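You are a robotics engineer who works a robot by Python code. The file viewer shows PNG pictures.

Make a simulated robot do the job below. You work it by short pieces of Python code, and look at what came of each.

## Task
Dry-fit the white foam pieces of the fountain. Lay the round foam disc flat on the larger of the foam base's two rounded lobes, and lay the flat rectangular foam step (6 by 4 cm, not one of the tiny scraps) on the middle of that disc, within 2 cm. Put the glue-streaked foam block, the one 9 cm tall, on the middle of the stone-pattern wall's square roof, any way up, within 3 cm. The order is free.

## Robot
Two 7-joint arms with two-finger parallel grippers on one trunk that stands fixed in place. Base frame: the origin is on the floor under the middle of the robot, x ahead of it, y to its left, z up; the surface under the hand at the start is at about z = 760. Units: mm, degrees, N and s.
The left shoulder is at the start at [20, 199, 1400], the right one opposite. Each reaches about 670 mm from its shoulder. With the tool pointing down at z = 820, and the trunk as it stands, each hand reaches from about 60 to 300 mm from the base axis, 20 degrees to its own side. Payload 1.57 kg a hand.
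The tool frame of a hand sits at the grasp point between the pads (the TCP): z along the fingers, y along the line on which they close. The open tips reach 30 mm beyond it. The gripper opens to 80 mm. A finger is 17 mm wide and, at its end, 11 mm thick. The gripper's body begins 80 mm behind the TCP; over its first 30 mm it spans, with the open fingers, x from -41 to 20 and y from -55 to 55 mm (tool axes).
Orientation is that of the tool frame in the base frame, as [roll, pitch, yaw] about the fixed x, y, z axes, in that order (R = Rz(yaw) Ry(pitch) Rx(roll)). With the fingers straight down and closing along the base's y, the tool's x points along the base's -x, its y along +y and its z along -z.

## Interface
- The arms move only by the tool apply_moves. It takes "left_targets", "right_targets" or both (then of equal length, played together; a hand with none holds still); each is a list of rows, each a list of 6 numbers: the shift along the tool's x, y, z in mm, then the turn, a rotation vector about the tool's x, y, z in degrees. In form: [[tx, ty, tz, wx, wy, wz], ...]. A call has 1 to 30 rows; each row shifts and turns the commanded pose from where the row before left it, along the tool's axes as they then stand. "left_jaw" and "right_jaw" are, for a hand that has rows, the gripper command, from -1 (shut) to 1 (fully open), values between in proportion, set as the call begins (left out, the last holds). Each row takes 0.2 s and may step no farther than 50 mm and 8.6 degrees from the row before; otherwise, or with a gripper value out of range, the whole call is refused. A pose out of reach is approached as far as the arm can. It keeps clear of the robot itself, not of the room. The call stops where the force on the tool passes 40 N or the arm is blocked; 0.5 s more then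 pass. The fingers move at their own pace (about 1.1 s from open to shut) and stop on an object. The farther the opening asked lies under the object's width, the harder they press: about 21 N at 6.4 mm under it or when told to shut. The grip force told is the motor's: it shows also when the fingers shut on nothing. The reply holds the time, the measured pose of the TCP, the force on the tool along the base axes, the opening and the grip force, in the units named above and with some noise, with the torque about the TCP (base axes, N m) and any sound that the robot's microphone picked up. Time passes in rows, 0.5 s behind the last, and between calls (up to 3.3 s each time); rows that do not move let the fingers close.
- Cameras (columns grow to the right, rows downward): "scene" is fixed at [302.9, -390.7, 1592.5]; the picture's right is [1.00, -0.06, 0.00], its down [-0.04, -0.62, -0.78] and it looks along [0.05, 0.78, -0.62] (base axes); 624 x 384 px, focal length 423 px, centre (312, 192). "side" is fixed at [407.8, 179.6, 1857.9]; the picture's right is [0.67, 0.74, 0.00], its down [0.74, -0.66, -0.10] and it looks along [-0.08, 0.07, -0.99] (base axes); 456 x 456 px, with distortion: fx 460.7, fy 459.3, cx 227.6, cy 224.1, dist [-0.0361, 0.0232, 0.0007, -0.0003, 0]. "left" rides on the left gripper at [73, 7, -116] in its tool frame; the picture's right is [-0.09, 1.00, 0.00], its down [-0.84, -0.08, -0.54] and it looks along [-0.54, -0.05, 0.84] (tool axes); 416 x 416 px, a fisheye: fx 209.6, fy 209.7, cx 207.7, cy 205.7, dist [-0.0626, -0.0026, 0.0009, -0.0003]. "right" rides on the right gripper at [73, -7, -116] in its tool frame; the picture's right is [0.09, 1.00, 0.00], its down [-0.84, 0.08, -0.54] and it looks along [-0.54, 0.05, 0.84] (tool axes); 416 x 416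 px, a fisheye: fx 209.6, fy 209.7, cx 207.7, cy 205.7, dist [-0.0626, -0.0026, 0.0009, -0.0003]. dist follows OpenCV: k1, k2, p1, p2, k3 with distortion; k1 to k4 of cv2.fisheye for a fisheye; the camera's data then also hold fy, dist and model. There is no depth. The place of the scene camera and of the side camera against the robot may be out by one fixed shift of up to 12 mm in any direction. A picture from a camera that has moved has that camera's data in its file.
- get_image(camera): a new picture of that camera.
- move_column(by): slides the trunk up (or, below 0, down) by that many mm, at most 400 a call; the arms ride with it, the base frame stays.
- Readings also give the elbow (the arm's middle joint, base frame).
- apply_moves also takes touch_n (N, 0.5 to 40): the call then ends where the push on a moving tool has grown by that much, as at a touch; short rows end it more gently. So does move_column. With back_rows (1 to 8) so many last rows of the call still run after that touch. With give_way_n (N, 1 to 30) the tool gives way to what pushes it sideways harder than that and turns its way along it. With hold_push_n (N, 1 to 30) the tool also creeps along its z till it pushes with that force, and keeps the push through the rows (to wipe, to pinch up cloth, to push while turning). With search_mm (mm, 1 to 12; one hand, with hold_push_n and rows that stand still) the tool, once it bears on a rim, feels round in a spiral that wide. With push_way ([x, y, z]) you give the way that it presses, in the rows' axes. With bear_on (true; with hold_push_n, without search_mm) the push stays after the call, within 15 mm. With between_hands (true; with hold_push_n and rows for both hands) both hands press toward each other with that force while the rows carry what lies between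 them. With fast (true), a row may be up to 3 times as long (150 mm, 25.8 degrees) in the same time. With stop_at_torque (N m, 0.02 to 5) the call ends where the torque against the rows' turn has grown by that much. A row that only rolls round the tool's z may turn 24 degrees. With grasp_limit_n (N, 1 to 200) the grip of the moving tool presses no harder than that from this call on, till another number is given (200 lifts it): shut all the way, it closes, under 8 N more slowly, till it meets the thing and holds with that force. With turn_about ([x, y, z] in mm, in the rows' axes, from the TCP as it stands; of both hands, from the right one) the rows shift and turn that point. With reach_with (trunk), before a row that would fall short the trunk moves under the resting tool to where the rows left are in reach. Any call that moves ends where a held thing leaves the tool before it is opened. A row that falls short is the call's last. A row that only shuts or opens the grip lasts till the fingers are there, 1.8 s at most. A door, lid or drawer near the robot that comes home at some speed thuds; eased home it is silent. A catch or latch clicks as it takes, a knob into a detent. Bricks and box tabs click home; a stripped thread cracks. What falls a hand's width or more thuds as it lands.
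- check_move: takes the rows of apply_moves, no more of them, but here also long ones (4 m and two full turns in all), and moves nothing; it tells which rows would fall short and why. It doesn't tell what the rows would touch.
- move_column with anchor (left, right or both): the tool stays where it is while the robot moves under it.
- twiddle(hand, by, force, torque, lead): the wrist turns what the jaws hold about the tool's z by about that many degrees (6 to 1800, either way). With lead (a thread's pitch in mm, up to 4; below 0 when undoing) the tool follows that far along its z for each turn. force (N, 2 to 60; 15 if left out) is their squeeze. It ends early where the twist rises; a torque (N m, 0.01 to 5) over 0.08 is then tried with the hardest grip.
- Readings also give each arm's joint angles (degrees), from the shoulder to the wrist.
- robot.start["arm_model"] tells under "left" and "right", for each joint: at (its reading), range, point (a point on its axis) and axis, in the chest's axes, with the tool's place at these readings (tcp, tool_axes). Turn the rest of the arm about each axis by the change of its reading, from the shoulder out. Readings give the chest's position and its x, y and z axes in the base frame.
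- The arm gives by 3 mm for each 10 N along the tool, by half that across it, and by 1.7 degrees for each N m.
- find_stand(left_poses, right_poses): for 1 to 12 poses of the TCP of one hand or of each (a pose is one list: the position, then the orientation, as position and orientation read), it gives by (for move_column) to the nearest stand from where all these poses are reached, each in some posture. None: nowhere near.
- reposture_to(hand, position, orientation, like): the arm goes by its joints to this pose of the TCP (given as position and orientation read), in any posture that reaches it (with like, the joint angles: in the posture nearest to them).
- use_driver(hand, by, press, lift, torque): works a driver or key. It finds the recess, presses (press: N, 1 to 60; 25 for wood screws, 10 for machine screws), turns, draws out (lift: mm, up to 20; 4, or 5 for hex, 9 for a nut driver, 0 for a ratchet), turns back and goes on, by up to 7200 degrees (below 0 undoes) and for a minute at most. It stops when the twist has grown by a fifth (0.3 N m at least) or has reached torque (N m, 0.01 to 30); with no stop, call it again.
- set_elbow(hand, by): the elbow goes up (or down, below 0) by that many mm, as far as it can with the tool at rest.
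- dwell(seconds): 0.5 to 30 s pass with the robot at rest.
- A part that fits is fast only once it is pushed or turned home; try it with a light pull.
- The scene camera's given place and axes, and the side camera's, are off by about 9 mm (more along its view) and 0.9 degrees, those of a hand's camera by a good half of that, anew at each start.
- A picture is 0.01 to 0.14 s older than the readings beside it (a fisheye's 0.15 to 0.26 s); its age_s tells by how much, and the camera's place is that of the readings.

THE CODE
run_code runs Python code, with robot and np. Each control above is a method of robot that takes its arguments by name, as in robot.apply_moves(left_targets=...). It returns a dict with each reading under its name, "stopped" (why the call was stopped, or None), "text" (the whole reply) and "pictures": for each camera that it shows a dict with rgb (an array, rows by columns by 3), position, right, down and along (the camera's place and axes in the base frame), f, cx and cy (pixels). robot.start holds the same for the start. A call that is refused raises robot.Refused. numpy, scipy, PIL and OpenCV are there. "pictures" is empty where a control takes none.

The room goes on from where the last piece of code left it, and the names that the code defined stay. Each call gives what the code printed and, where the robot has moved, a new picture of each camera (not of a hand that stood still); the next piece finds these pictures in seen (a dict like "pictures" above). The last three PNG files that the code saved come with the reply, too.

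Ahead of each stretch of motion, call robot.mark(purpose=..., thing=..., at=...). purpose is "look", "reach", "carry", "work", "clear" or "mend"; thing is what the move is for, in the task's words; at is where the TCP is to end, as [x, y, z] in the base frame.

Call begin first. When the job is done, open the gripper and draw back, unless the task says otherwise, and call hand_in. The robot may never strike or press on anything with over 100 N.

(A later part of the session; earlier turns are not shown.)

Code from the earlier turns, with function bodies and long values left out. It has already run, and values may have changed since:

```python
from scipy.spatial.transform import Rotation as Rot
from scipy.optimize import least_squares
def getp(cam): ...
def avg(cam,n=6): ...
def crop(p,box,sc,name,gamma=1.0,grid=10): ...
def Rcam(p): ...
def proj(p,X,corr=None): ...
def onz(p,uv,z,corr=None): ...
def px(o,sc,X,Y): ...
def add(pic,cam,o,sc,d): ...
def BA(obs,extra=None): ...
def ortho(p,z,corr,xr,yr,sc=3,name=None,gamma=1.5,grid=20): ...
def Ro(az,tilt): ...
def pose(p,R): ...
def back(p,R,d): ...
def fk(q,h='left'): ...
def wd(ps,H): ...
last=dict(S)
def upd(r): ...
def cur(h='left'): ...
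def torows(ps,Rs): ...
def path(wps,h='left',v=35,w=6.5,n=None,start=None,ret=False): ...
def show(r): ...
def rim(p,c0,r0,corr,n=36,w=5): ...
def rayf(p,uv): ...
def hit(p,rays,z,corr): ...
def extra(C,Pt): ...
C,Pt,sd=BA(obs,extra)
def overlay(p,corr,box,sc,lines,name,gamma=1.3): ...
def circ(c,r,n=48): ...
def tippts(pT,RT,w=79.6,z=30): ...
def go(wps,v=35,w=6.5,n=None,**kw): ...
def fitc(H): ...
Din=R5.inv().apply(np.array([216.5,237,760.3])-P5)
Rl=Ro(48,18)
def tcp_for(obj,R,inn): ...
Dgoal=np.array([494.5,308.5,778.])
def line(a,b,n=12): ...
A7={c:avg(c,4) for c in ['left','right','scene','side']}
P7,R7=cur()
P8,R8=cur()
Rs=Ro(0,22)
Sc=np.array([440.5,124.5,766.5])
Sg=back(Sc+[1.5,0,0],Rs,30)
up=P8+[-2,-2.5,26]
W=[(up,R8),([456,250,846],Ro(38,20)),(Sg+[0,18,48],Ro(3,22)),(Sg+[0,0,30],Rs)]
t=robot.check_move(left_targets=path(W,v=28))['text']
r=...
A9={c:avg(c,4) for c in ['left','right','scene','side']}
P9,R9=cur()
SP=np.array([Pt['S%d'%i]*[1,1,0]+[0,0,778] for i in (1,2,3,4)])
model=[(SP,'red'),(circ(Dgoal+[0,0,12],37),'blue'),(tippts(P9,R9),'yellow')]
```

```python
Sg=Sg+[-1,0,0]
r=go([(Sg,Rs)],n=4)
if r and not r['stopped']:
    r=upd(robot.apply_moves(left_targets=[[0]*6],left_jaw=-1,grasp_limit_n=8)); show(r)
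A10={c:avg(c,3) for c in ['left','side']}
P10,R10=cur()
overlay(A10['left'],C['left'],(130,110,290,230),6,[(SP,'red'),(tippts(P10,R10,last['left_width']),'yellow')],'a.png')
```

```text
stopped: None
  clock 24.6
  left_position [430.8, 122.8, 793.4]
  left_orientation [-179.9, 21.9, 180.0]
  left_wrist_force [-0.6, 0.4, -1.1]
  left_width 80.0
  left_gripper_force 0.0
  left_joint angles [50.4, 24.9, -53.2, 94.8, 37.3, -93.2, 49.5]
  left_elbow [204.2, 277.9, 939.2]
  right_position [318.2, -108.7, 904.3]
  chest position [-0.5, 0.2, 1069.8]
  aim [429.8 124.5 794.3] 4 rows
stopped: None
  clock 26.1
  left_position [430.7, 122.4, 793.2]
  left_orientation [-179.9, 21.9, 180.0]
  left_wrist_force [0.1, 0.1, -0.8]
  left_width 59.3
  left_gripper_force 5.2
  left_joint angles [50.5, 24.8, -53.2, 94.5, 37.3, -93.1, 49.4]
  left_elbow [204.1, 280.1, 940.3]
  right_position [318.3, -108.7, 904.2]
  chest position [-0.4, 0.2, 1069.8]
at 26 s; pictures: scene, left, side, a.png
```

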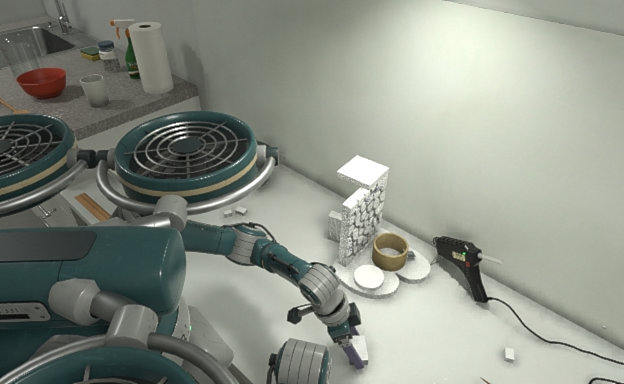

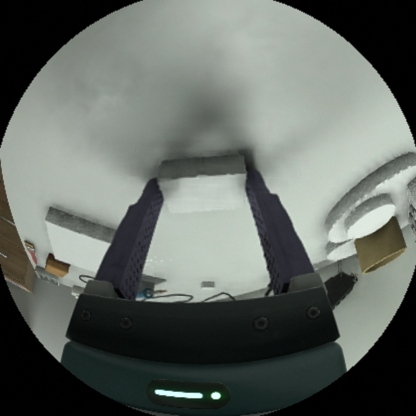

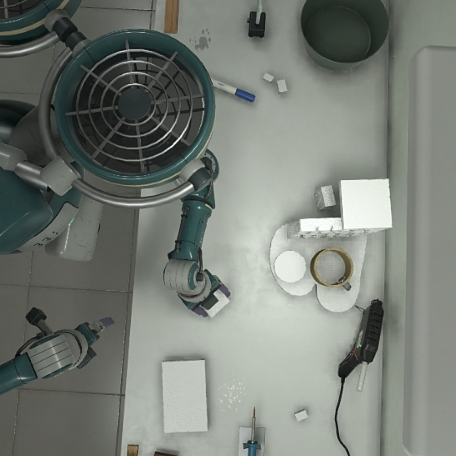

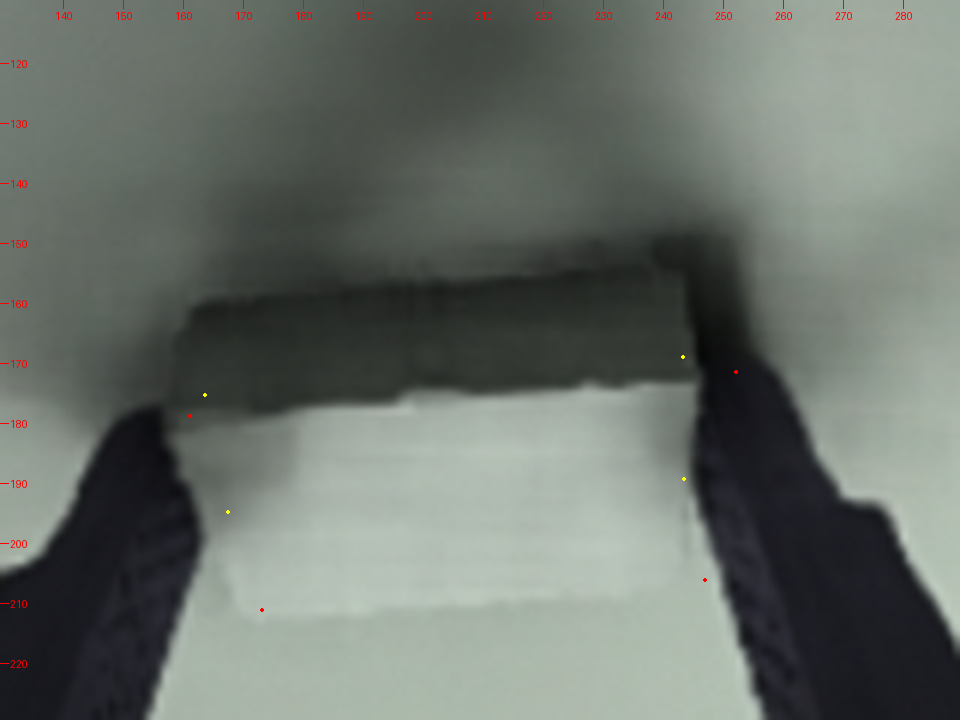

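```python
Sin=R10.inv().apply(np.array([440,P10[1],760.3])-P10)
e=rim(A9['side'],Dgoal+[0,0,11],37,C['side'],w=2.5); dc=fitc(hit(A9['side'],rayf(A9['side'],e),789,C['side'])); print('disc',dc)
Sgoal=np.array([dc[0],dc[1],790.4]); Rp=Ro(44,22)
robot.mark(purpose='carry',thing='flat rectangular foam step',at=[float(v) for v in tcp_for(Sgoal,Rp,Sin)])
r=go([(P10+[2,4,24],Rs),(tcp_for([470,215,810],Ro(30,22),Sin),Ro(30,22)),(tcp_for(Sgoal+[-7,-22,18],Rp,Sin),Rp),(tcp_for(Sgoal+[0,0,9],Rp,Sin),Rp)],v=28)
if r and not r['stopped']:
    r=go([(tcp_for(Sgoal+[0,0,-4],Rp,Sin),Rp)],n=8,touch_n=1.5)
A11={c:avg(c,3) for c in ['left','scene','side']}
P11,R11=cur(); print('step bottom',P11+R11.apply(Sin))
crop(A11['left'],(120,110,290,240),6,'a.png',1.5)
crop(A11['scene'],(325,235,415,305),10,'b.png',2)
crop(A11['side'],(260,230,330,300),10,'c.png',2)
```

```text
disc [492.3 308.2  36.5]
stopped: None
  clock 28.9
  left_position [484.5, 303.1, 833.3]
  left_orientation [-179.9, 22.3, -135.6]
  left_wrist_force [-0.3, 0.0, 0.5]
  left_width 58.8
  left_gripper_force 7.5
  left_joint angles [60.4, 29.7, -41.1, 66.8, 32.1, -96.1, 60.3]
  left_elbow [216.4, 305.6, 985.0]
  right_position [318.3, -108.7, 904.2]
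  chest position [-0.4, 0.2, 1069.8]
  aim [485.6 301.7 832.3] 12 rows
stopped: stopped in row 6 (left hand): the force on the tool changed by as much as was asked; the commanded pose now lies on the row's line, as far along as the tool got
  clock 30.7
  left_position [485.5, 300.5, 826.4]
  left_orientation [-179.9, 22.3, -135.7]
  left_wrist_force [0.5, 0.1, 0.4]
  left_width 58.8
  left_gripper_force 6.9
  left_joint angles [59.6, 29.2, -41.3, 66.2, 31.6, -94.9, 60.6]
  left_elbow [217.7, 298.2, 974.3]
  right_position [318.4, -108.7, 904.2]
  chest position [-0.4, 0.2, 1069.8]
  aim [485.6 301.7 819.3] 8 rows
step bottom [492.3 307.2 793.6]
at 31 s; pictures: scene, left, side, a.png, b.png, c.png
```

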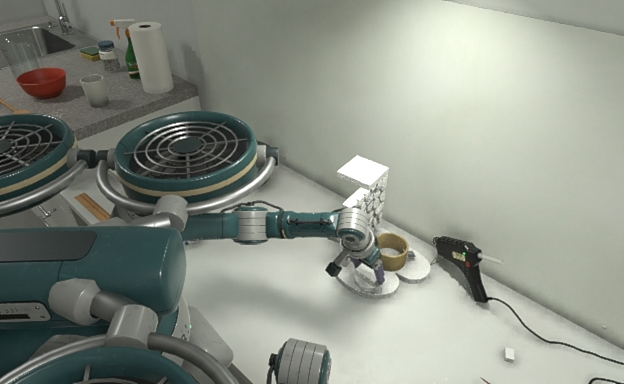

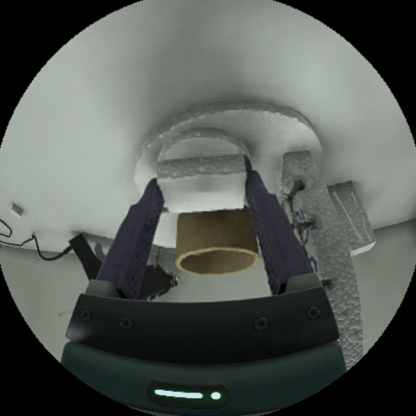

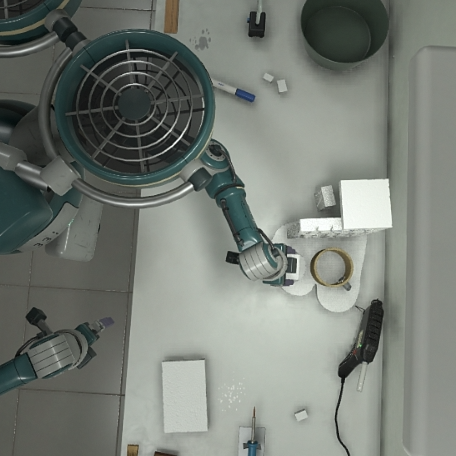

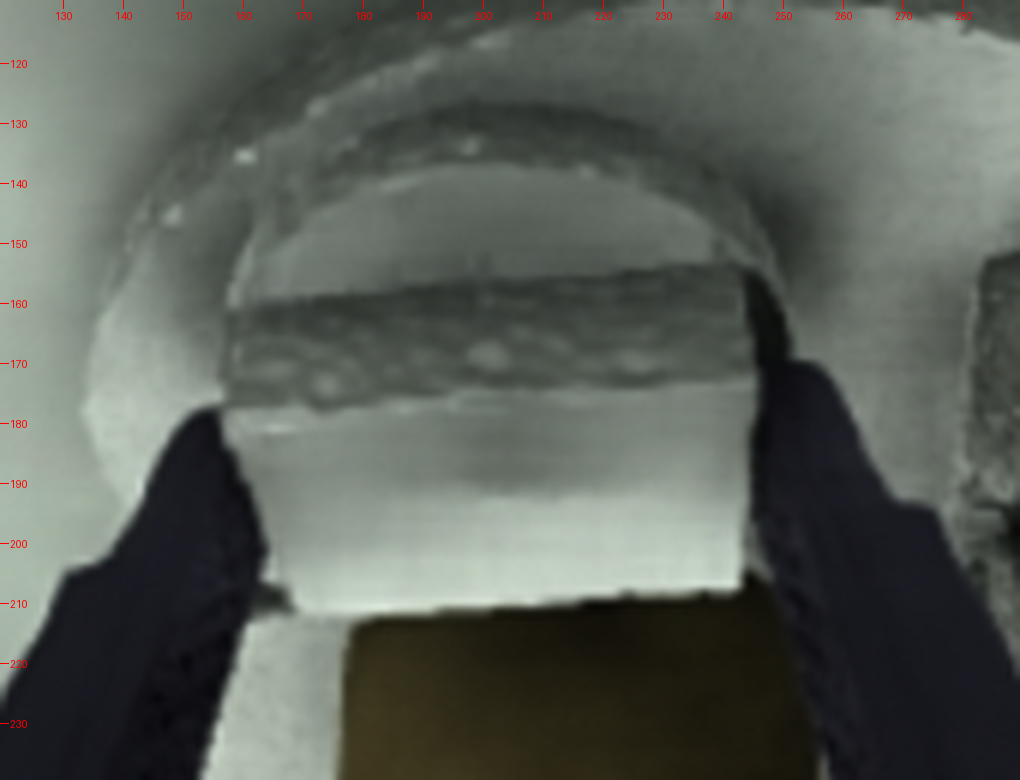

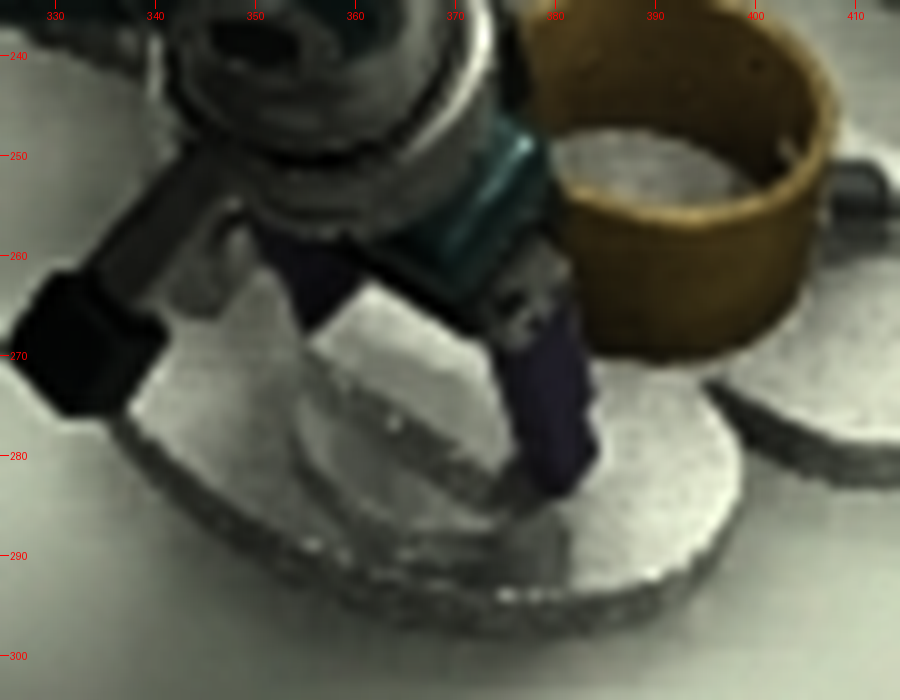

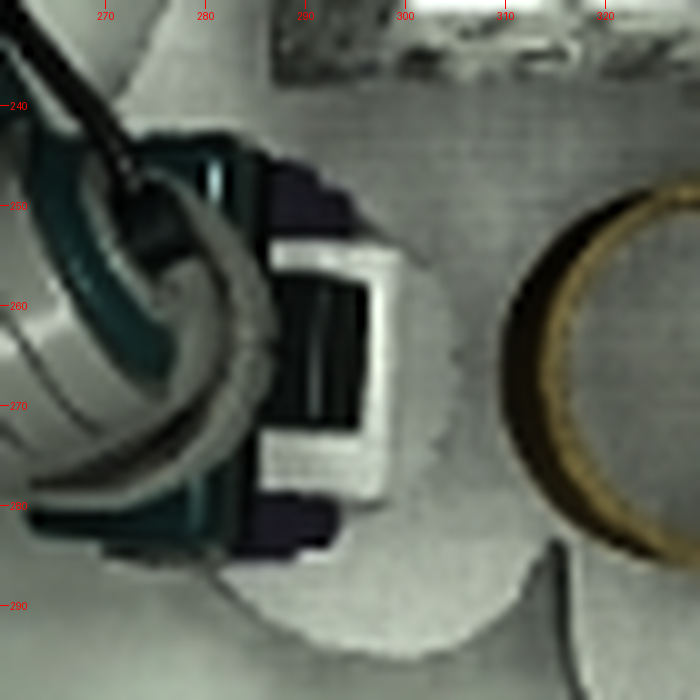

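```python
u=np.array([np.cos(np.radians(44)),np.sin(np.radians(44)),0]); sb=P11+R11.apply(Sin)
for gap in (0,2,4): print('gap',gap,'rows between disc rim and step foot',proj(A11['left'],sb-19.5*u,C['left'])[0,1]-proj(A11['left'],np.array([dc[0],dc[1],sb[2]-gap])-36.7*u,C['left'])[0,1],'seen 19.5')
def boxpts(x,y,z,s=6):
    g=np.meshgrid(*[np.linspace(a,b,max(2,int((b-a)/s)+1)) for a,b in (x,y,z)]); return np.stack([a.ravel() for a in g],1)
def handpts(w):
    h=w/2
    return np.vstack([boxpts((-9,9),(h,h+15),(-80,30)),boxpts((-9,9),(-h-15,-h),(-80,30)),boxpts((-22,22),(-55,55),(-135,-70)),boxpts((-50,0),(-22,22),(-135,-70)),boxpts((20,98),(-15,28),(-160,-100)),boxpts((-48,48),(-48,48),(-260,-135),12)])
ew=np.array([0.640,0.768,0]); en=np.array([0.768,-0.640,0]); W0=np.array([440,349,0.])
Bc=np.mean([Pt['B%d'%i] for i in (1,2,3,4)],0); print('block',Bc)
Rc=np.mean([Pt['R%d'%i] for i in (1,2,3,4)],0); print('roof',Rc)
def dbox(X,o,ax,lo,hi):
    q=(X-o)@np.array(ax).T; return np.linalg.norm(np.maximum(np.maximum(np.array(lo)-q,q-np.array(hi)),0),axis=1).min()
eb=np.array([0.863,-0.506,0]); eb2=np.array([0.506,0.863,0]); ez=[0,0,1]
def clear(X):
    return [dbox(X,W0,[ew,en,ez],[0,-25,760],[175,2,980]),dbox(X,W0,[ew,en,ez],[77,-95,978],[173,2,997]),dbox(X,Bc*[1,1,0],[eb,eb2,ez],[-23,-13,760],[23,13,850]),dbox(X,Sgoal*[1,1,0],[u,[-u[1],u[0],0],ez],[-20,-30,790],[20,30,810]),X[:,2].min()-760]
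def sweep(W,w,v=30,start=None,extra=None):
    rows,P_,R_=path(W,v=v,start=start,ret=True); H=handpts(w)
    if extra is not None: H=np.vstack([H,extra])
    for p,R in zip(P_,R_): print(p,'wall,roof,block,step,table',np.array(clear(p+R.apply(H))))
    return rows
Rb=Ro(-26,45); Bg=back([Bc[0],Bc[1],822],Rb,13)
up=P11+[-4,-4,28]
ub=np.array([np.cos(np.radians(-26)),np.sin(np.radians(-26)),0])
Bpre=Bg-58*ub+[0,0,28]
W=[(up,R11),([420,266,862],Ro(36,31)),([345,325,864],Ro(18,41)),([333,430,862],Ro(-8,45)),(Bpre,Rb)]
rows=sweep(W,74)
print(robot.check_move(left_targets=rows+path([(Bg,Rb)],n=2,start=(Bpre,Rb)))['text'])
```

```text
gap 0 rows between disc rim and step foot 18.925448817827004 seen 19.5
gap 2 rows between disc rim and step foot 20.74891575389941 seen 19.5
gap 4 rows between disc rim and step foot 22.527454158494862 seen 19.5
block [427.7 472.1 845.8]
roof [484.2 474.7 993.7]
[485.5 300.5 826.4] wall,roof,block,step,table [ 12.1  88.7 100.4   6.1  35.1]
[485.  299.7 838. ] wall,roof,block,step,table [ 12.7  89.2 101.    6.   46.7]
[481.5 296.5 854.4] wall,roof,block,step,table [ 12.6  89.9 103.5  14.5  63.2]
[464.5 284.6 858.9] wall,roof,block,step,table [ 11.2 106.1 111.9  22.2  67.8]
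[436.3 269.8 861.2] wall,roof,block,step,table [ 30.3 132.3 126.3  39.2  70.5]
[411.5 267.  862.3] wall,roof,block,step,table [ 44.2 150.2 132.1  56.7  72. ]
[386.1 278.6 863.1] wall,roof,block,step,table [ 48.4 159.  127.9  71.3  73. ]
[362.4 298.2 863.7] wall,roof,block,step,table [ 55.3 161.  119.5  78.2  74.1]
[347.  319.5 864. ] wall,roof,block,step,table [ 61.3 156.5 106.   84.9  75.2]
[341.8 339.2 863.9] wall,roof,block,step,table [ 64.2 144.4  89.4  88.   75.4]
[338.1 361.2 863.6] wall,roof,block,step,table [ 62.5 129.9  71.4  92.9  75.2]
[335.3 384.7 863.1] wall,roof,block,step,table [ 58.8 116.6  54.1 101.2  74.9]
[333.5 408.6 862.6] wall,roof,block,step,table [ 61.9 106.3  40.2 112.7  74.6]
[333.  431.7 862. ] wall,roof,block,step,table [ 69.  100.   34.1 126.2  74.4]
[338.2 454.3 861.2] wall,roof,block,step,table [ 75.6  92.7  29.4 137.5  73.7]
[350.2 476.8 860.3] wall,roof,block,step,table [ 82.1  85.5  26.  146.6  72.7]
[361.7 493.7 859.6] wall,roof,block,step,table [ 87.1  81.4  24.7 153.1  72. ]
[367.4 501.6 859.2] wall,roof,block,step,table [ 89.3  80.   28.5 156.   71.6]
every row is in reach
at 31 s; pictures: scene, side
```

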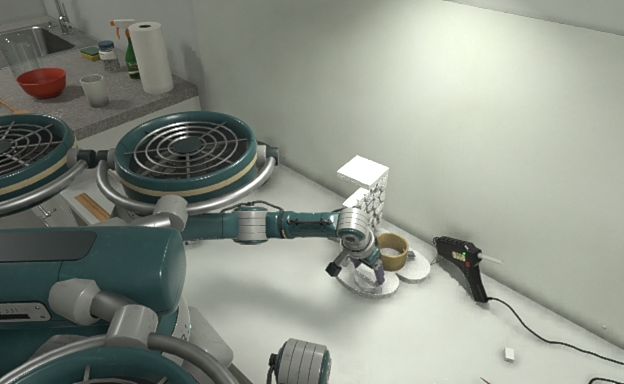

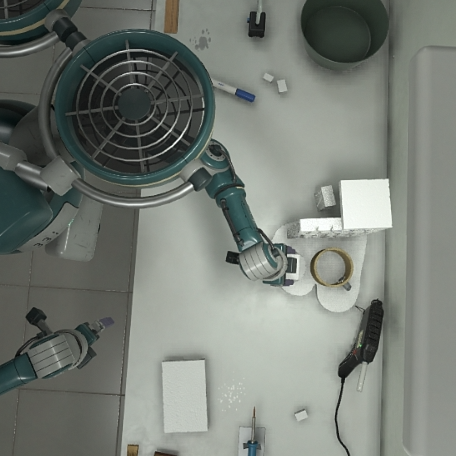

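```python
out=np.array([452,263,860.])
W=[(up,R11),(out,Ro(42,25)),([395,262,863],Ro(32,33)),([340,325,864],Ro(17,41)),([330,430,862],Ro(-8,45)),(Bpre,Rb)]
rows,P_,R_=path(W,v=30,ret=True); H=handpts(72)
print(np.min([clear(p+R.apply(H)) for p,R in zip(P_,R_)],0))
t=robot.check_move(left_targets=rows)['text']; print(t)
if 'every row' in t:
    robot.mark(purpose='clear',thing='flat rectangular foam step',at=[float(v) for v in up])
    r=upd(robot.apply_moves(left_targets=[[0]*6],left_jaw=0.8)); print(r['left_width'],r['stopped'])
    if r['left_width']>68:
        go(W[:1],n=3)
        robot.mark(purpose='reach',thing='glue-streaked foam block',at=[float(v) for v in Bg])
        go(W[1:],v=30)
A12={c:avg(c,4) for c in ['left','scene','side']}
P12,R12=cur()
BP=np.array([Pt['B%d'%i]*[1,1,0]+[0,0,z] for i in (1,2,3,4) for z in (758,848)])
RP=np.array([Pt['R%d'%i] for i in (1,2,3,4)])
model=[(BP,'red'),(RP,'red'),(circ([dc[0],dc[1],789],36.7),'blue'),(tippts(P12,R12,last['left_width']),'yellow')]
overlay(A12['left'],C['left'],(110,80,310,280),5,model,'a.png',1)
overlay(A12['scene'],C['scene'],(285,175,425,305),7,model,'b.png',2)
overlay(A12['side'],C['side'],(255,140,395,305),6,model,'c.png',1.5)
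```

```text
[12.1 80.  24.6  5.1 35.1]
every row is in reach
71.6 None
stopped: None
  clock 32.5
  left_position [481.2, 298.9, 852.7]
  left_orientation [-179.9, 22.2, -135.2]
  left_wrist_force [0.2, 0.2, 0.8]
  left_width 71.6
  left_gripper_force 0.0
  left_joint angles [62.0, 29.7, -40.3, 69.4, 32.2, -100.3, 61.3]
  left_elbow [219.8, 302.0, 980.8]
  right_position [318.3, -108.8, 904.2]
  chest position [-0.4, 0.2, 1069.8]
  aim [481.5 296.5 854.4] 3 rows
stopped: None
  clock 37.1
  left_position [368.6, 499.6, 861.1]
  left_orientation [180.0, 44.7, 153.6]
  left_wrist_force [-0.5, -0.1, -0.8]
  left_width 71.6
  left_gripper_force 0.0
  left_joint angles [13.3, 75.5, -3.6, 57.2, 112.2, -68.0, -64.9]
  left_elbow [59.5, 431.8, 1015.9]
  right_position [318.3, -108.6, 904.3]
  chest position [-0.4, -0.2, 1069.6]
  aim [367.4 501.6 859.2] 17 rows
at 37 s; pictures: scene, left, side, a.png, b.png, c.png
```

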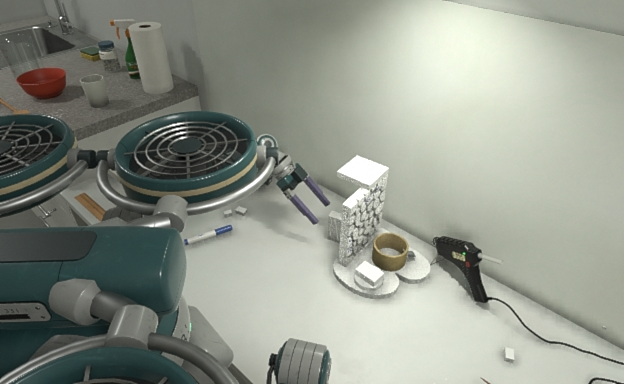

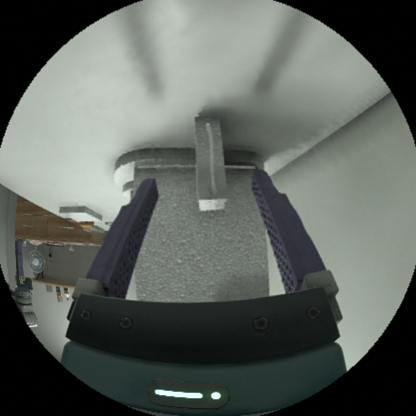

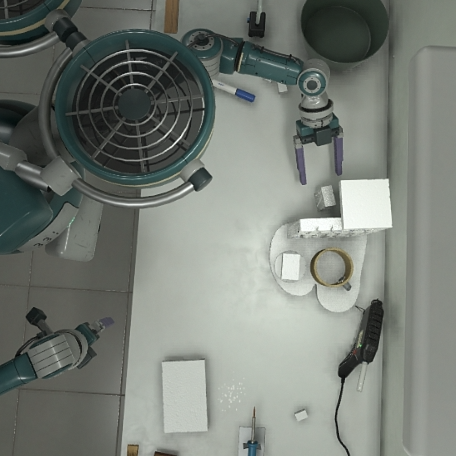

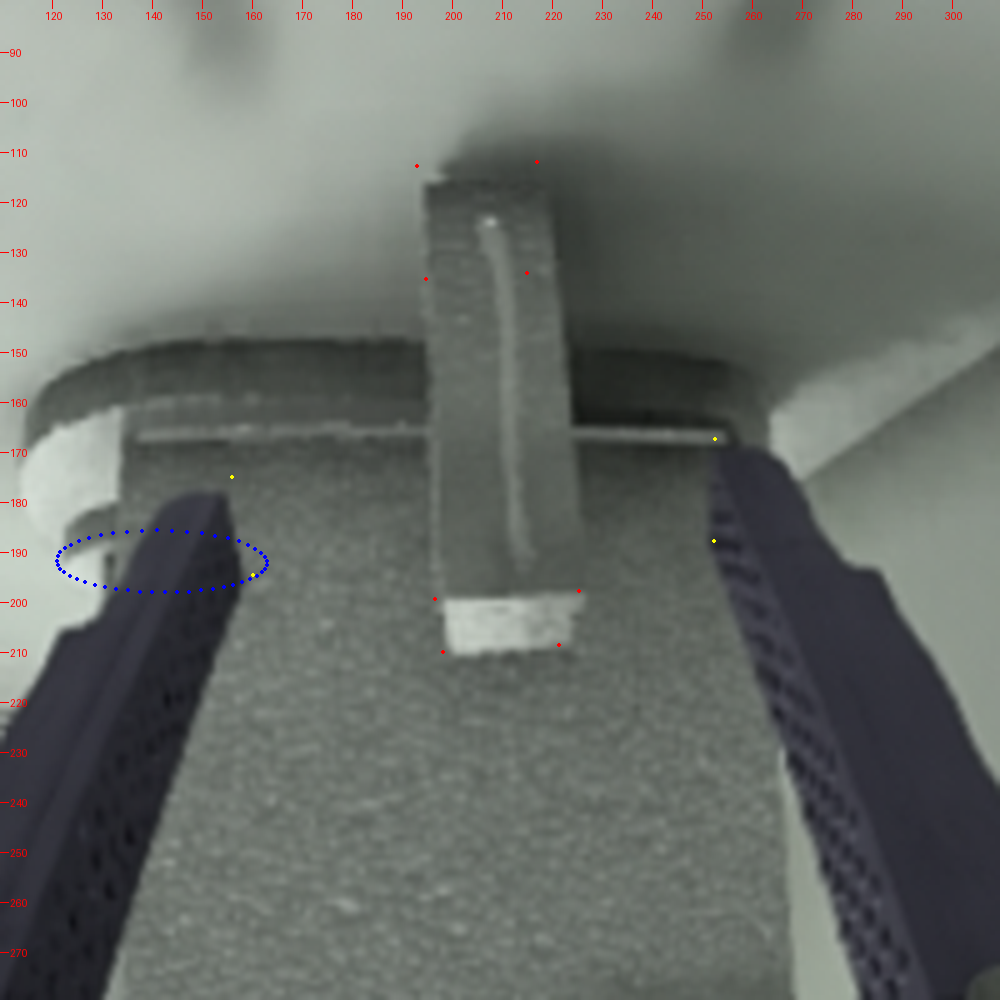

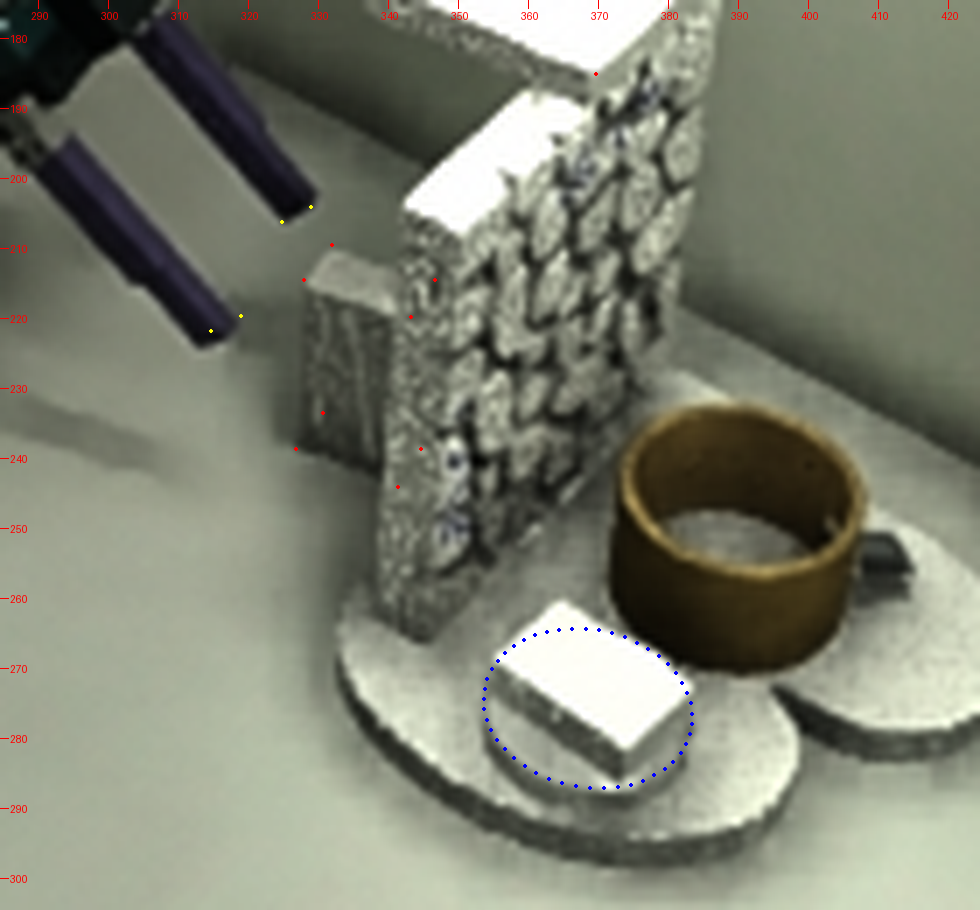

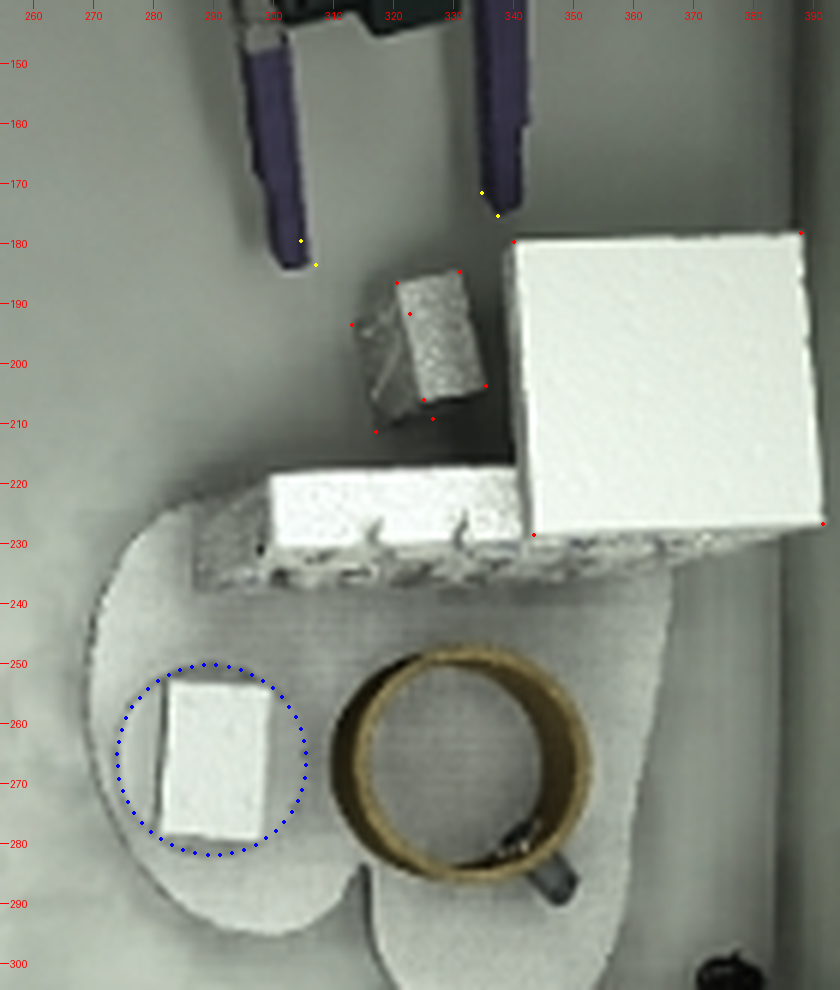

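```python
Rb=Ro(-27.5,45); lb=Rb.apply([0,1,0])
Bc2=Bc+1.8*lb
Bg=back([Bc2[0],Bc2[1],823],Rb,13)
Bin=Rb.inv().apply(np.array([Bc2[0],Bc2[1],760.3])-Bg)
Rr_=Ro(10,45); Bgoal=np.array([Rc[0]+1.5,Rc[1]-1.5,996.])
def carryW(p): return [(p+[-6,0,14],Rb),(p+[-55,-22,62],Ro(-25,45)),(p+[-62,-28,170],Ro(-15,45)),(tcp_for([372,447,1012],Ro(-5,45),Bin),Ro(-5,45)),(tcp_for([420,458,1024],Ro(4,45),Bin),Ro(4,45)),(tcp_for(Bgoal+[0,0,18],Rr_,Bin),Rr_)]
blk=Rb.inv().apply(Rot.from_euler('z',-27.5,degrees=True).apply(boxpts((-23,23),(-13,13),(0,90))))+Bin
r1=path([(Bg,Rb)],n=5); t1=robot.check_move(left_targets=r1)['text']; print(t1)
r2=sweep(carryW(Bg),25,v=28,start=(Bg,Rb),extra=blk)
t2=robot.check_move(left_targets=r1+r2)['text']; print(len(r1+r2),t2)
if 'every row' in t1 and 'every row' in t2:
    robot.mark(purpose='reach',thing='glue-streaked foam block',at=[float(v) for v in Bg])
    r=go([(Bg,Rb)],n=5,left_jaw=0.25)
    A13={c:avg(c,3) for c in ['left','side']}
    crop(A13['left'],(130,110,290,290),5,'a.png',1)
```

```text
every row is in reach
[420.4 478.  832.2] wall,roof,block,step,table [ 38.4  53.4   0.  111.3   0.3]
[417.3 478.  840.4] wall,roof,block,step,table [ 40.8  49.6   0.  113.6   8.5]
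[407.3 476.6 854.9] wall,roof,block,step,table [ 47.5  45.2   0.  120.4  23. ]
[386.7 467.8 870.3] wall,roof,block,step,table [ 57.6  46.2   0.  124.2  38.5]
[369.1 458.3 885.7] wall,roof,block,step,table [ 65.   53.3  11.6 128.9  53.9]
[363.9 454.8 905. ] wall,roof,block,step,table [ 66.6  57.6  17.7 132.   73.1]
[361.5 453.1 928.1] wall,roof,block,step,table [ 67.1  40.8  20.2 138.3  96.2]
[359.8 451.8 953.4] wall,roof,block,step,table [ 66.9  27.6  37.3 149.  121.5]
[358.7 450.8 979.4] wall,roof,block,step,table [ 66.5  26.8  61.  163.2 147.5]
[ 358.4  449.9 1004.5] wall,roof,block,step,table [ 66.3  24.2  85.  179.2 172.6]
[ 358.9  449.  1032.6] wall,roof,block,step,table [ 66.8  27.  112.4 199.1 200.7]
[ 360.1  448.2 1060.9] wall,roof,block,step,table [ 66.2  25.8 140.1 220.6 229. ]
[ 362.2  447.8 1081. ] wall,roof,block,step,table [ 70.4  26.7 159.9 236.7 249.1]
[ 373.9  449.8 1090.2] wall,roof,block,step,table [ 68.6  24.5 168.4 241.5 258.3]
[ 402.6  455.7 1095.5] wall,roof,block,step,table [ 58.8  26.6 173.6 241.4 263.6]
[ 426.9  460.7 1095.5] wall,roof,block,step,table [ 50.1  26.6 173.6 240.4 263.6]
[ 450.5  465.8 1093. ] wall,roof,block,step,table [ 42.4  24.1 171.1 239.3 261.1]
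[ 468.3  469.8 1088.7] wall,roof,block,step,table [ 36.8  19.8 166.9 236.3 256.8]
[ 476.6  471.6 1085.9] wall,roof,block,step,table [ 34.   17.  164.2 234.  254. ]
23 every row is in reach
stopped: None
  clock 38.6
  left_position [421.3, 478.6, 831.3]
  left_orientation [-179.9, 45.0, 152.9]
  left_wrist_force [0.7, 0.5, -0.7]
  left_width 50.2
  left_gripper_force 0.0
  left_joint angles [40.7, 61.1, -16.9, 41.5, 96.7, -70.8, -68.5]
  left_elbow [119.7, 404.1, 990.6]
  right_position [318.4, -108.7, 904.3]
  chest position [-0.4, -0.3, 1069.6]
  aim [420.4 478.  832.2] 5 rows
at 39 s; pictures: scene, left, side, a.png
```

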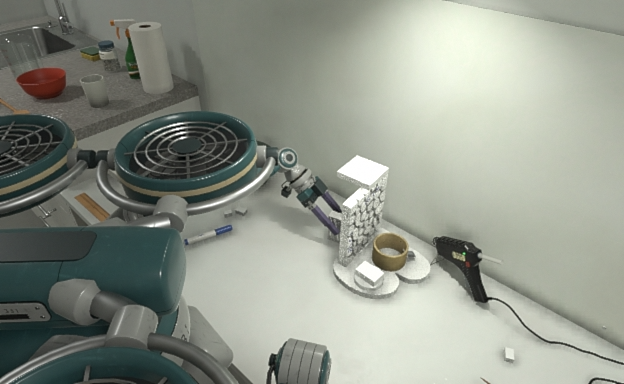

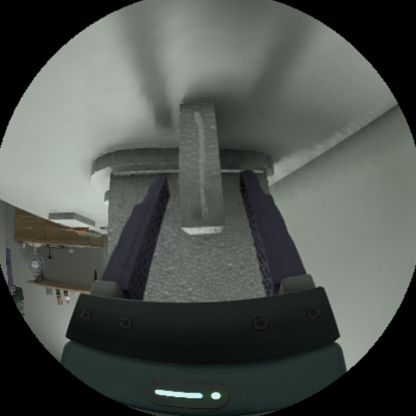

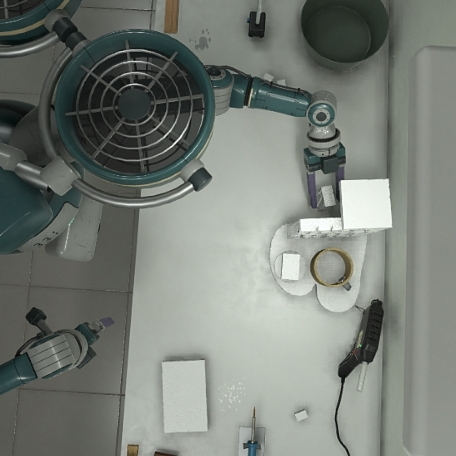

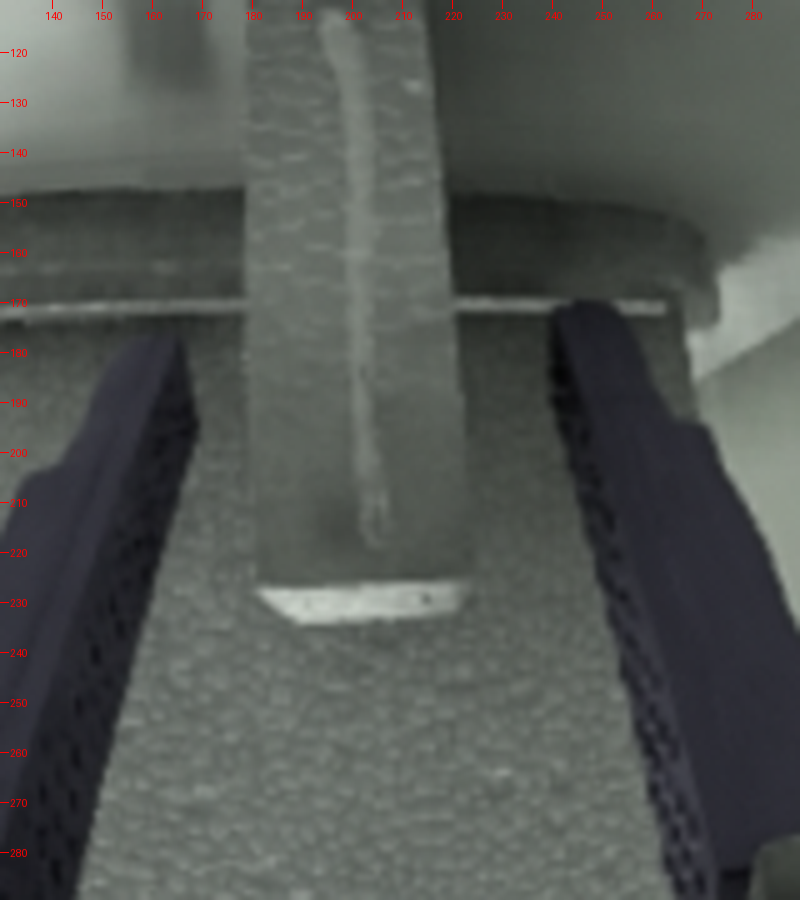

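```python
r=upd(robot.apply_moves(left_targets=[[0]*6],left_jaw=-1,grasp_limit_n=8)); show(r)
A14={c:avg(c,3) for c in ['left','side']}
P14,R14=cur()
crop(A14['left'],(130,80,290,260),5,'a.png',1)
```

```text
stopped: None
  clock 40.4
  left_position [421.3, 478.4, 831.1]
  left_orientation [-179.8, 45.0, 152.9]
  left_wrist_force [0.4, 0.1, -0.7]
  left_width 24.6
  left_gripper_force 7.7
  left_joint angles [40.7, 61.0, -16.9, 41.4, 96.6, -70.8, -68.5]
  left_elbow [119.7, 404.1, 990.6]
  right_position [318.3, -108.7, 904.2]
  chest position [-0.4, -0.3, 1069.6]
at 40 s; pictures: scene, left, side, a.png
```

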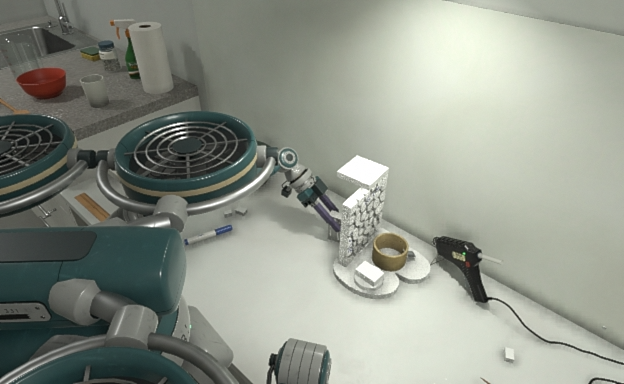

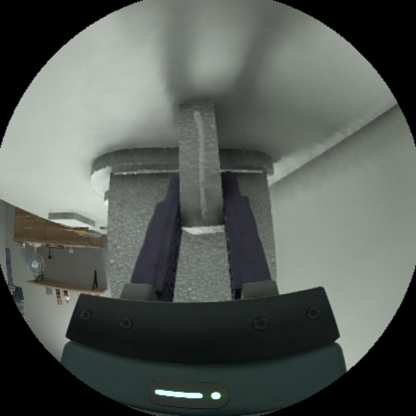

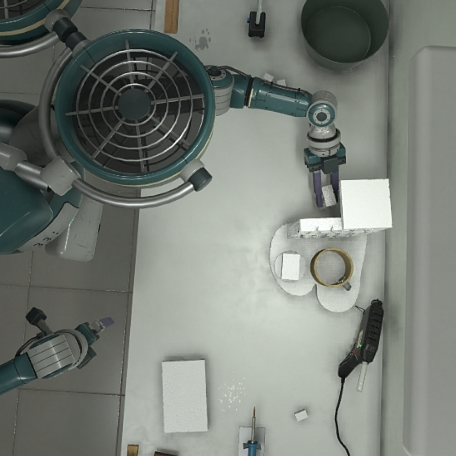

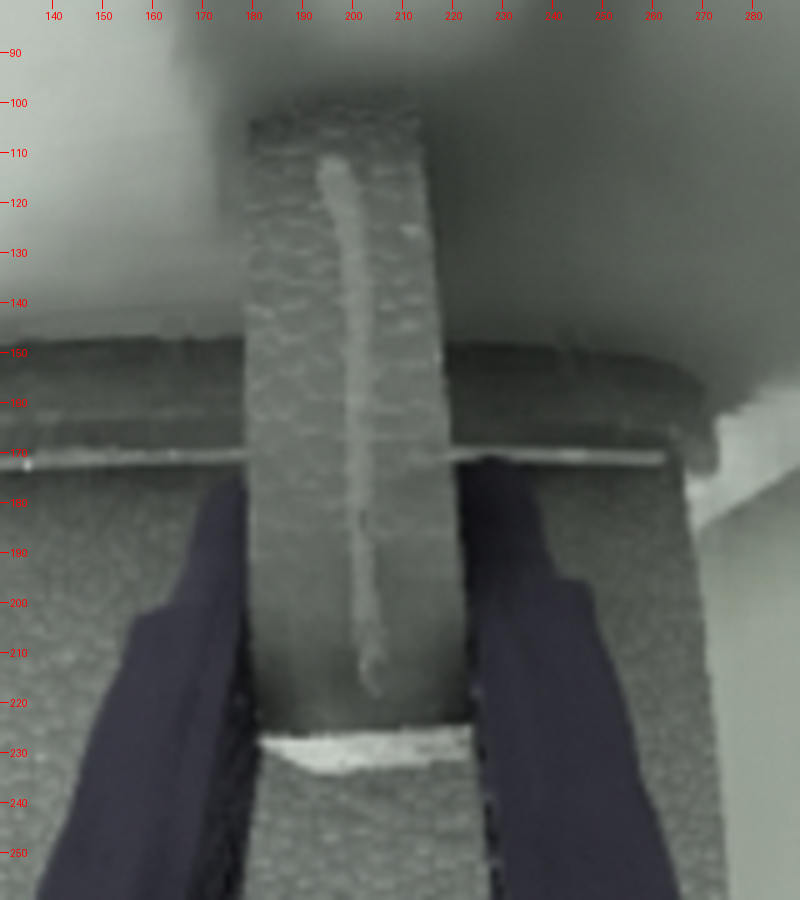

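```python
Bin=R14.inv().apply(np.array([Bc2[0],Bc2[1],760.3])-P14); Bin[1]=0; print(Bin)
W=[(P14+[-8,0,14],Rb),(P14+[-60,-20,60],Ro(-25,45)),(P14+[-70,-28,170],Ro(-15,45)),(tcp_for([364,447,1016],Ro(-5,45),Bin),Ro(-5,45)),(tcp_for([418,458,1030],Ro(4,45),Bin),Ro(4,45)),(tcp_for(Bgoal+[0,0,18],Rr_,Bin),Rr_)]
robot.mark(purpose='carry',thing='glue-streaked foam block',at=[float(v) for v in tcp_for(Bgoal,Rr_,Bin)])
r=go(W,v=26)
A15={c:avg(c,4) for c in ['left','scene','side']}
P15,R15=cur(); bb=P15+R15.apply(Bin); print('block bottom',bb)
def blockpts(bb,az): return bb+Rot.from_euler('z',az,degrees=True).apply([[sx*22.5,sy*12.5,z] for sx in(1,-1) for sy in(1,-1) for z in (0,90)])
model=[(blockpts(bb,10),'blue'),(RP,'red'),(tippts(P15,R15,last['left_width']),'yellow')]
overlay(A15['left'],C['left'],(130,50,290,250),5,model,'a.png',1.3)
overlay(A15['scene'],C['scene'],(320,105,405,200),9,model,'b.png',1.5)
overlay(A15['side'],C['side'],(325,160,415,240),9,model,'c.png',1.5)
```

```text
[44.   0.  56.2]
stopped: None
  clock 45.8
  left_position [477.1, 473.3, 1086.4]
  left_orientation [179.9, 45.2, -170.3]
  left_wrist_force [-0.6, 0.3, 0.6]
  left_width 24.5
  left_gripper_force 7.6
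  left_joint angles [85.5, 52.6, -25.0, 58.6, 48.5, -91.4, -4.6]
  left_elbow [173.1, 381.6, 1084.6]
  right_position [318.3, -108.7, 904.2]
  chest position [-0.4, 0.2, 1074.7]
  aim [ 477.2  471.7 1084.8] 20 rows
block bottom [ 485.8  474.9 1015.6]
at 46 s; pictures: scene, left, side, a.png, b.png, c.png
```

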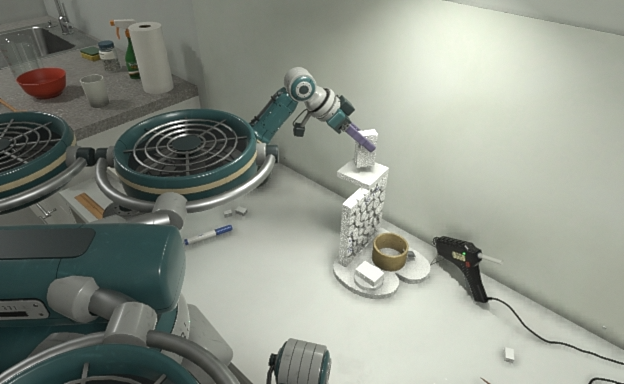

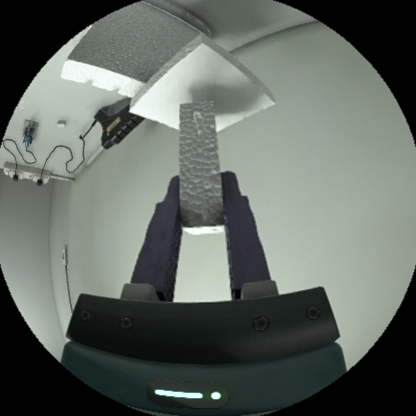

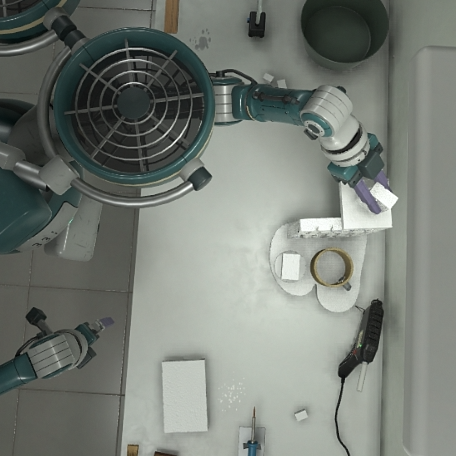

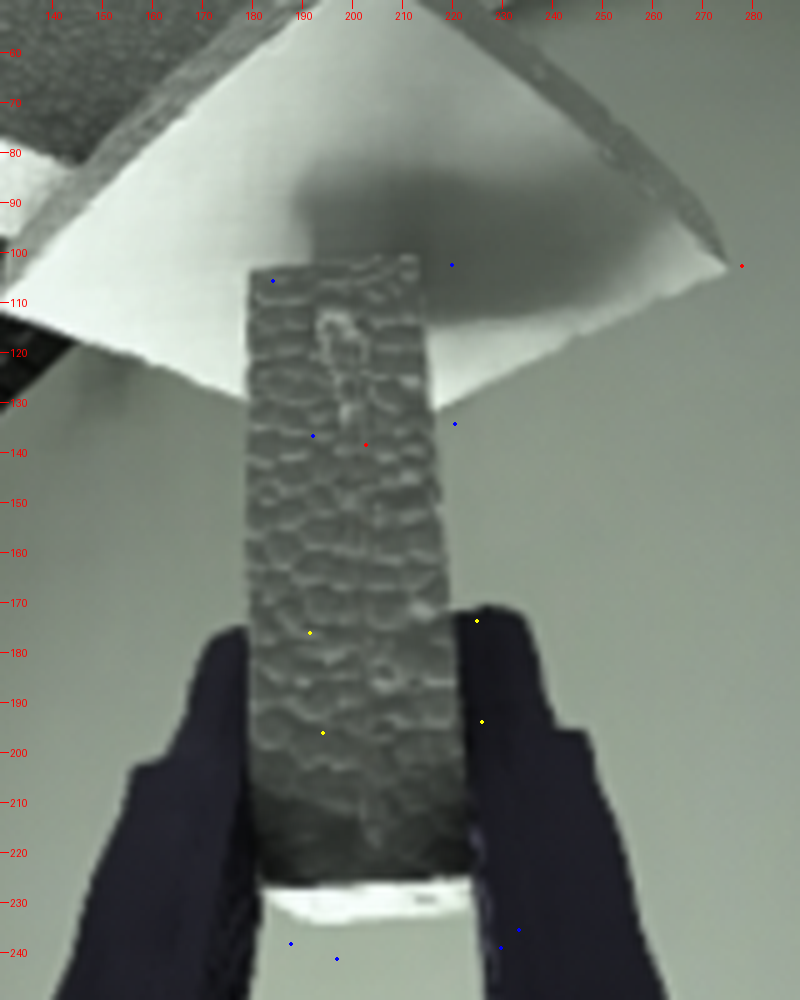

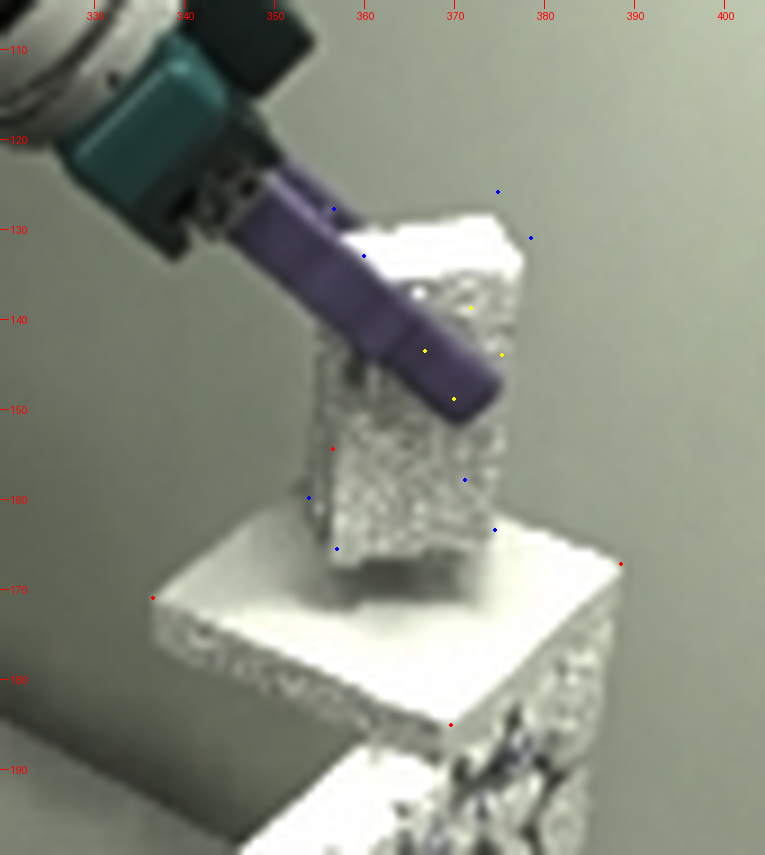

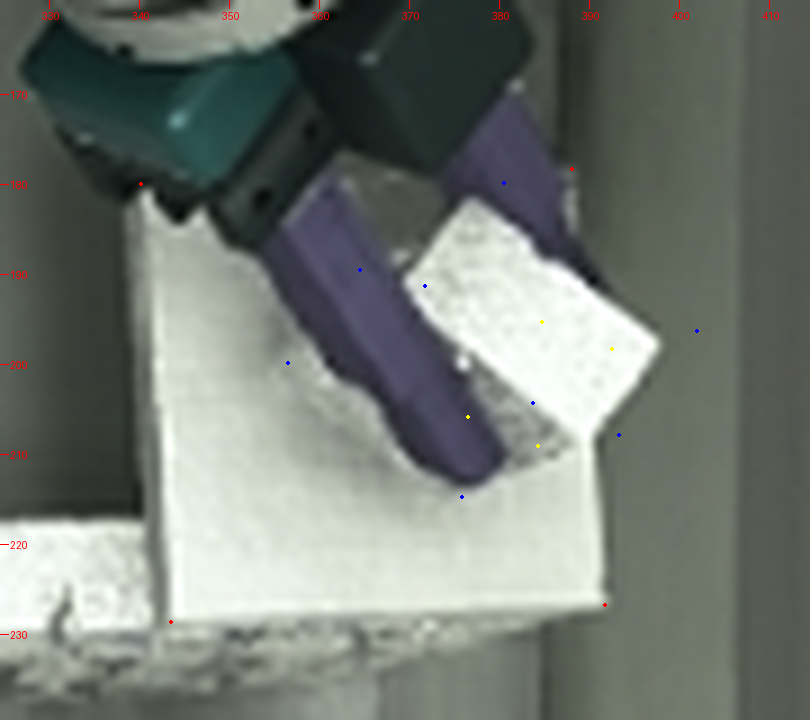

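```python
def tri(views):
    r=least_squares(lambda X:np.concatenate([proj(p,X,C[c])[0]-uv for p,c,uv in views]),[480,470,1050.]); return r.x,np.abs(r.fun).max()
sd_=lambda X,Y:(A15['side'],'side',px((325,160),9,X,Y)); sc_=lambda X,Y:(A15['scene'],'scene',px((320,105),9,X,Y))
a=tri([sd_(661,344),sc_(491,214)]); b=tri([sd_(590,443),sc_(526,263)]); print(a,b)
zt=(a[0][2]+b[0][2])/2
tp=np.array([onz(A15['side'],px((325,160),9,*q),zt,C['side']) for q in [(472,197),(661,344),(590,443),(404,281)]]); print(tp,tp.mean(0),'roof',Rc)
for q,xy in (((334,566),tp[3]),((489,547),tp[2])):
    r=least_squares(lambda z:proj(A15['scene'],[xy[0],xy[1],z[0]],C['scene'])[0]-px((320,105),9,*q),[1010.]); print('bottom z',r.x,r.fun)
overlay(A15['left'],C['left'],(115,25,290,150),6,model,'a.png',1.3)
```

```text
(array([ 503.5,  485.7, 1102.1]), np.float64(0.06523543581903368)) (array([ 508.6,  463.3, 1100.3]), np.float64(0.1302086166834897))
[[ 459.8  478.7 1101.2]
 [ 503.7  486.  1101.2]
 [ 508.3  463.  1101.2]
 [ 462.9  458.  1101.2]] [ 483.7  471.4 1101.2] roof [484.2 474.7 993.7]
bottom z [1010.8] [-1.  -0.1]
bottom z [1012.3] [0. 0.]
at 46 s; pictures: a.png
```

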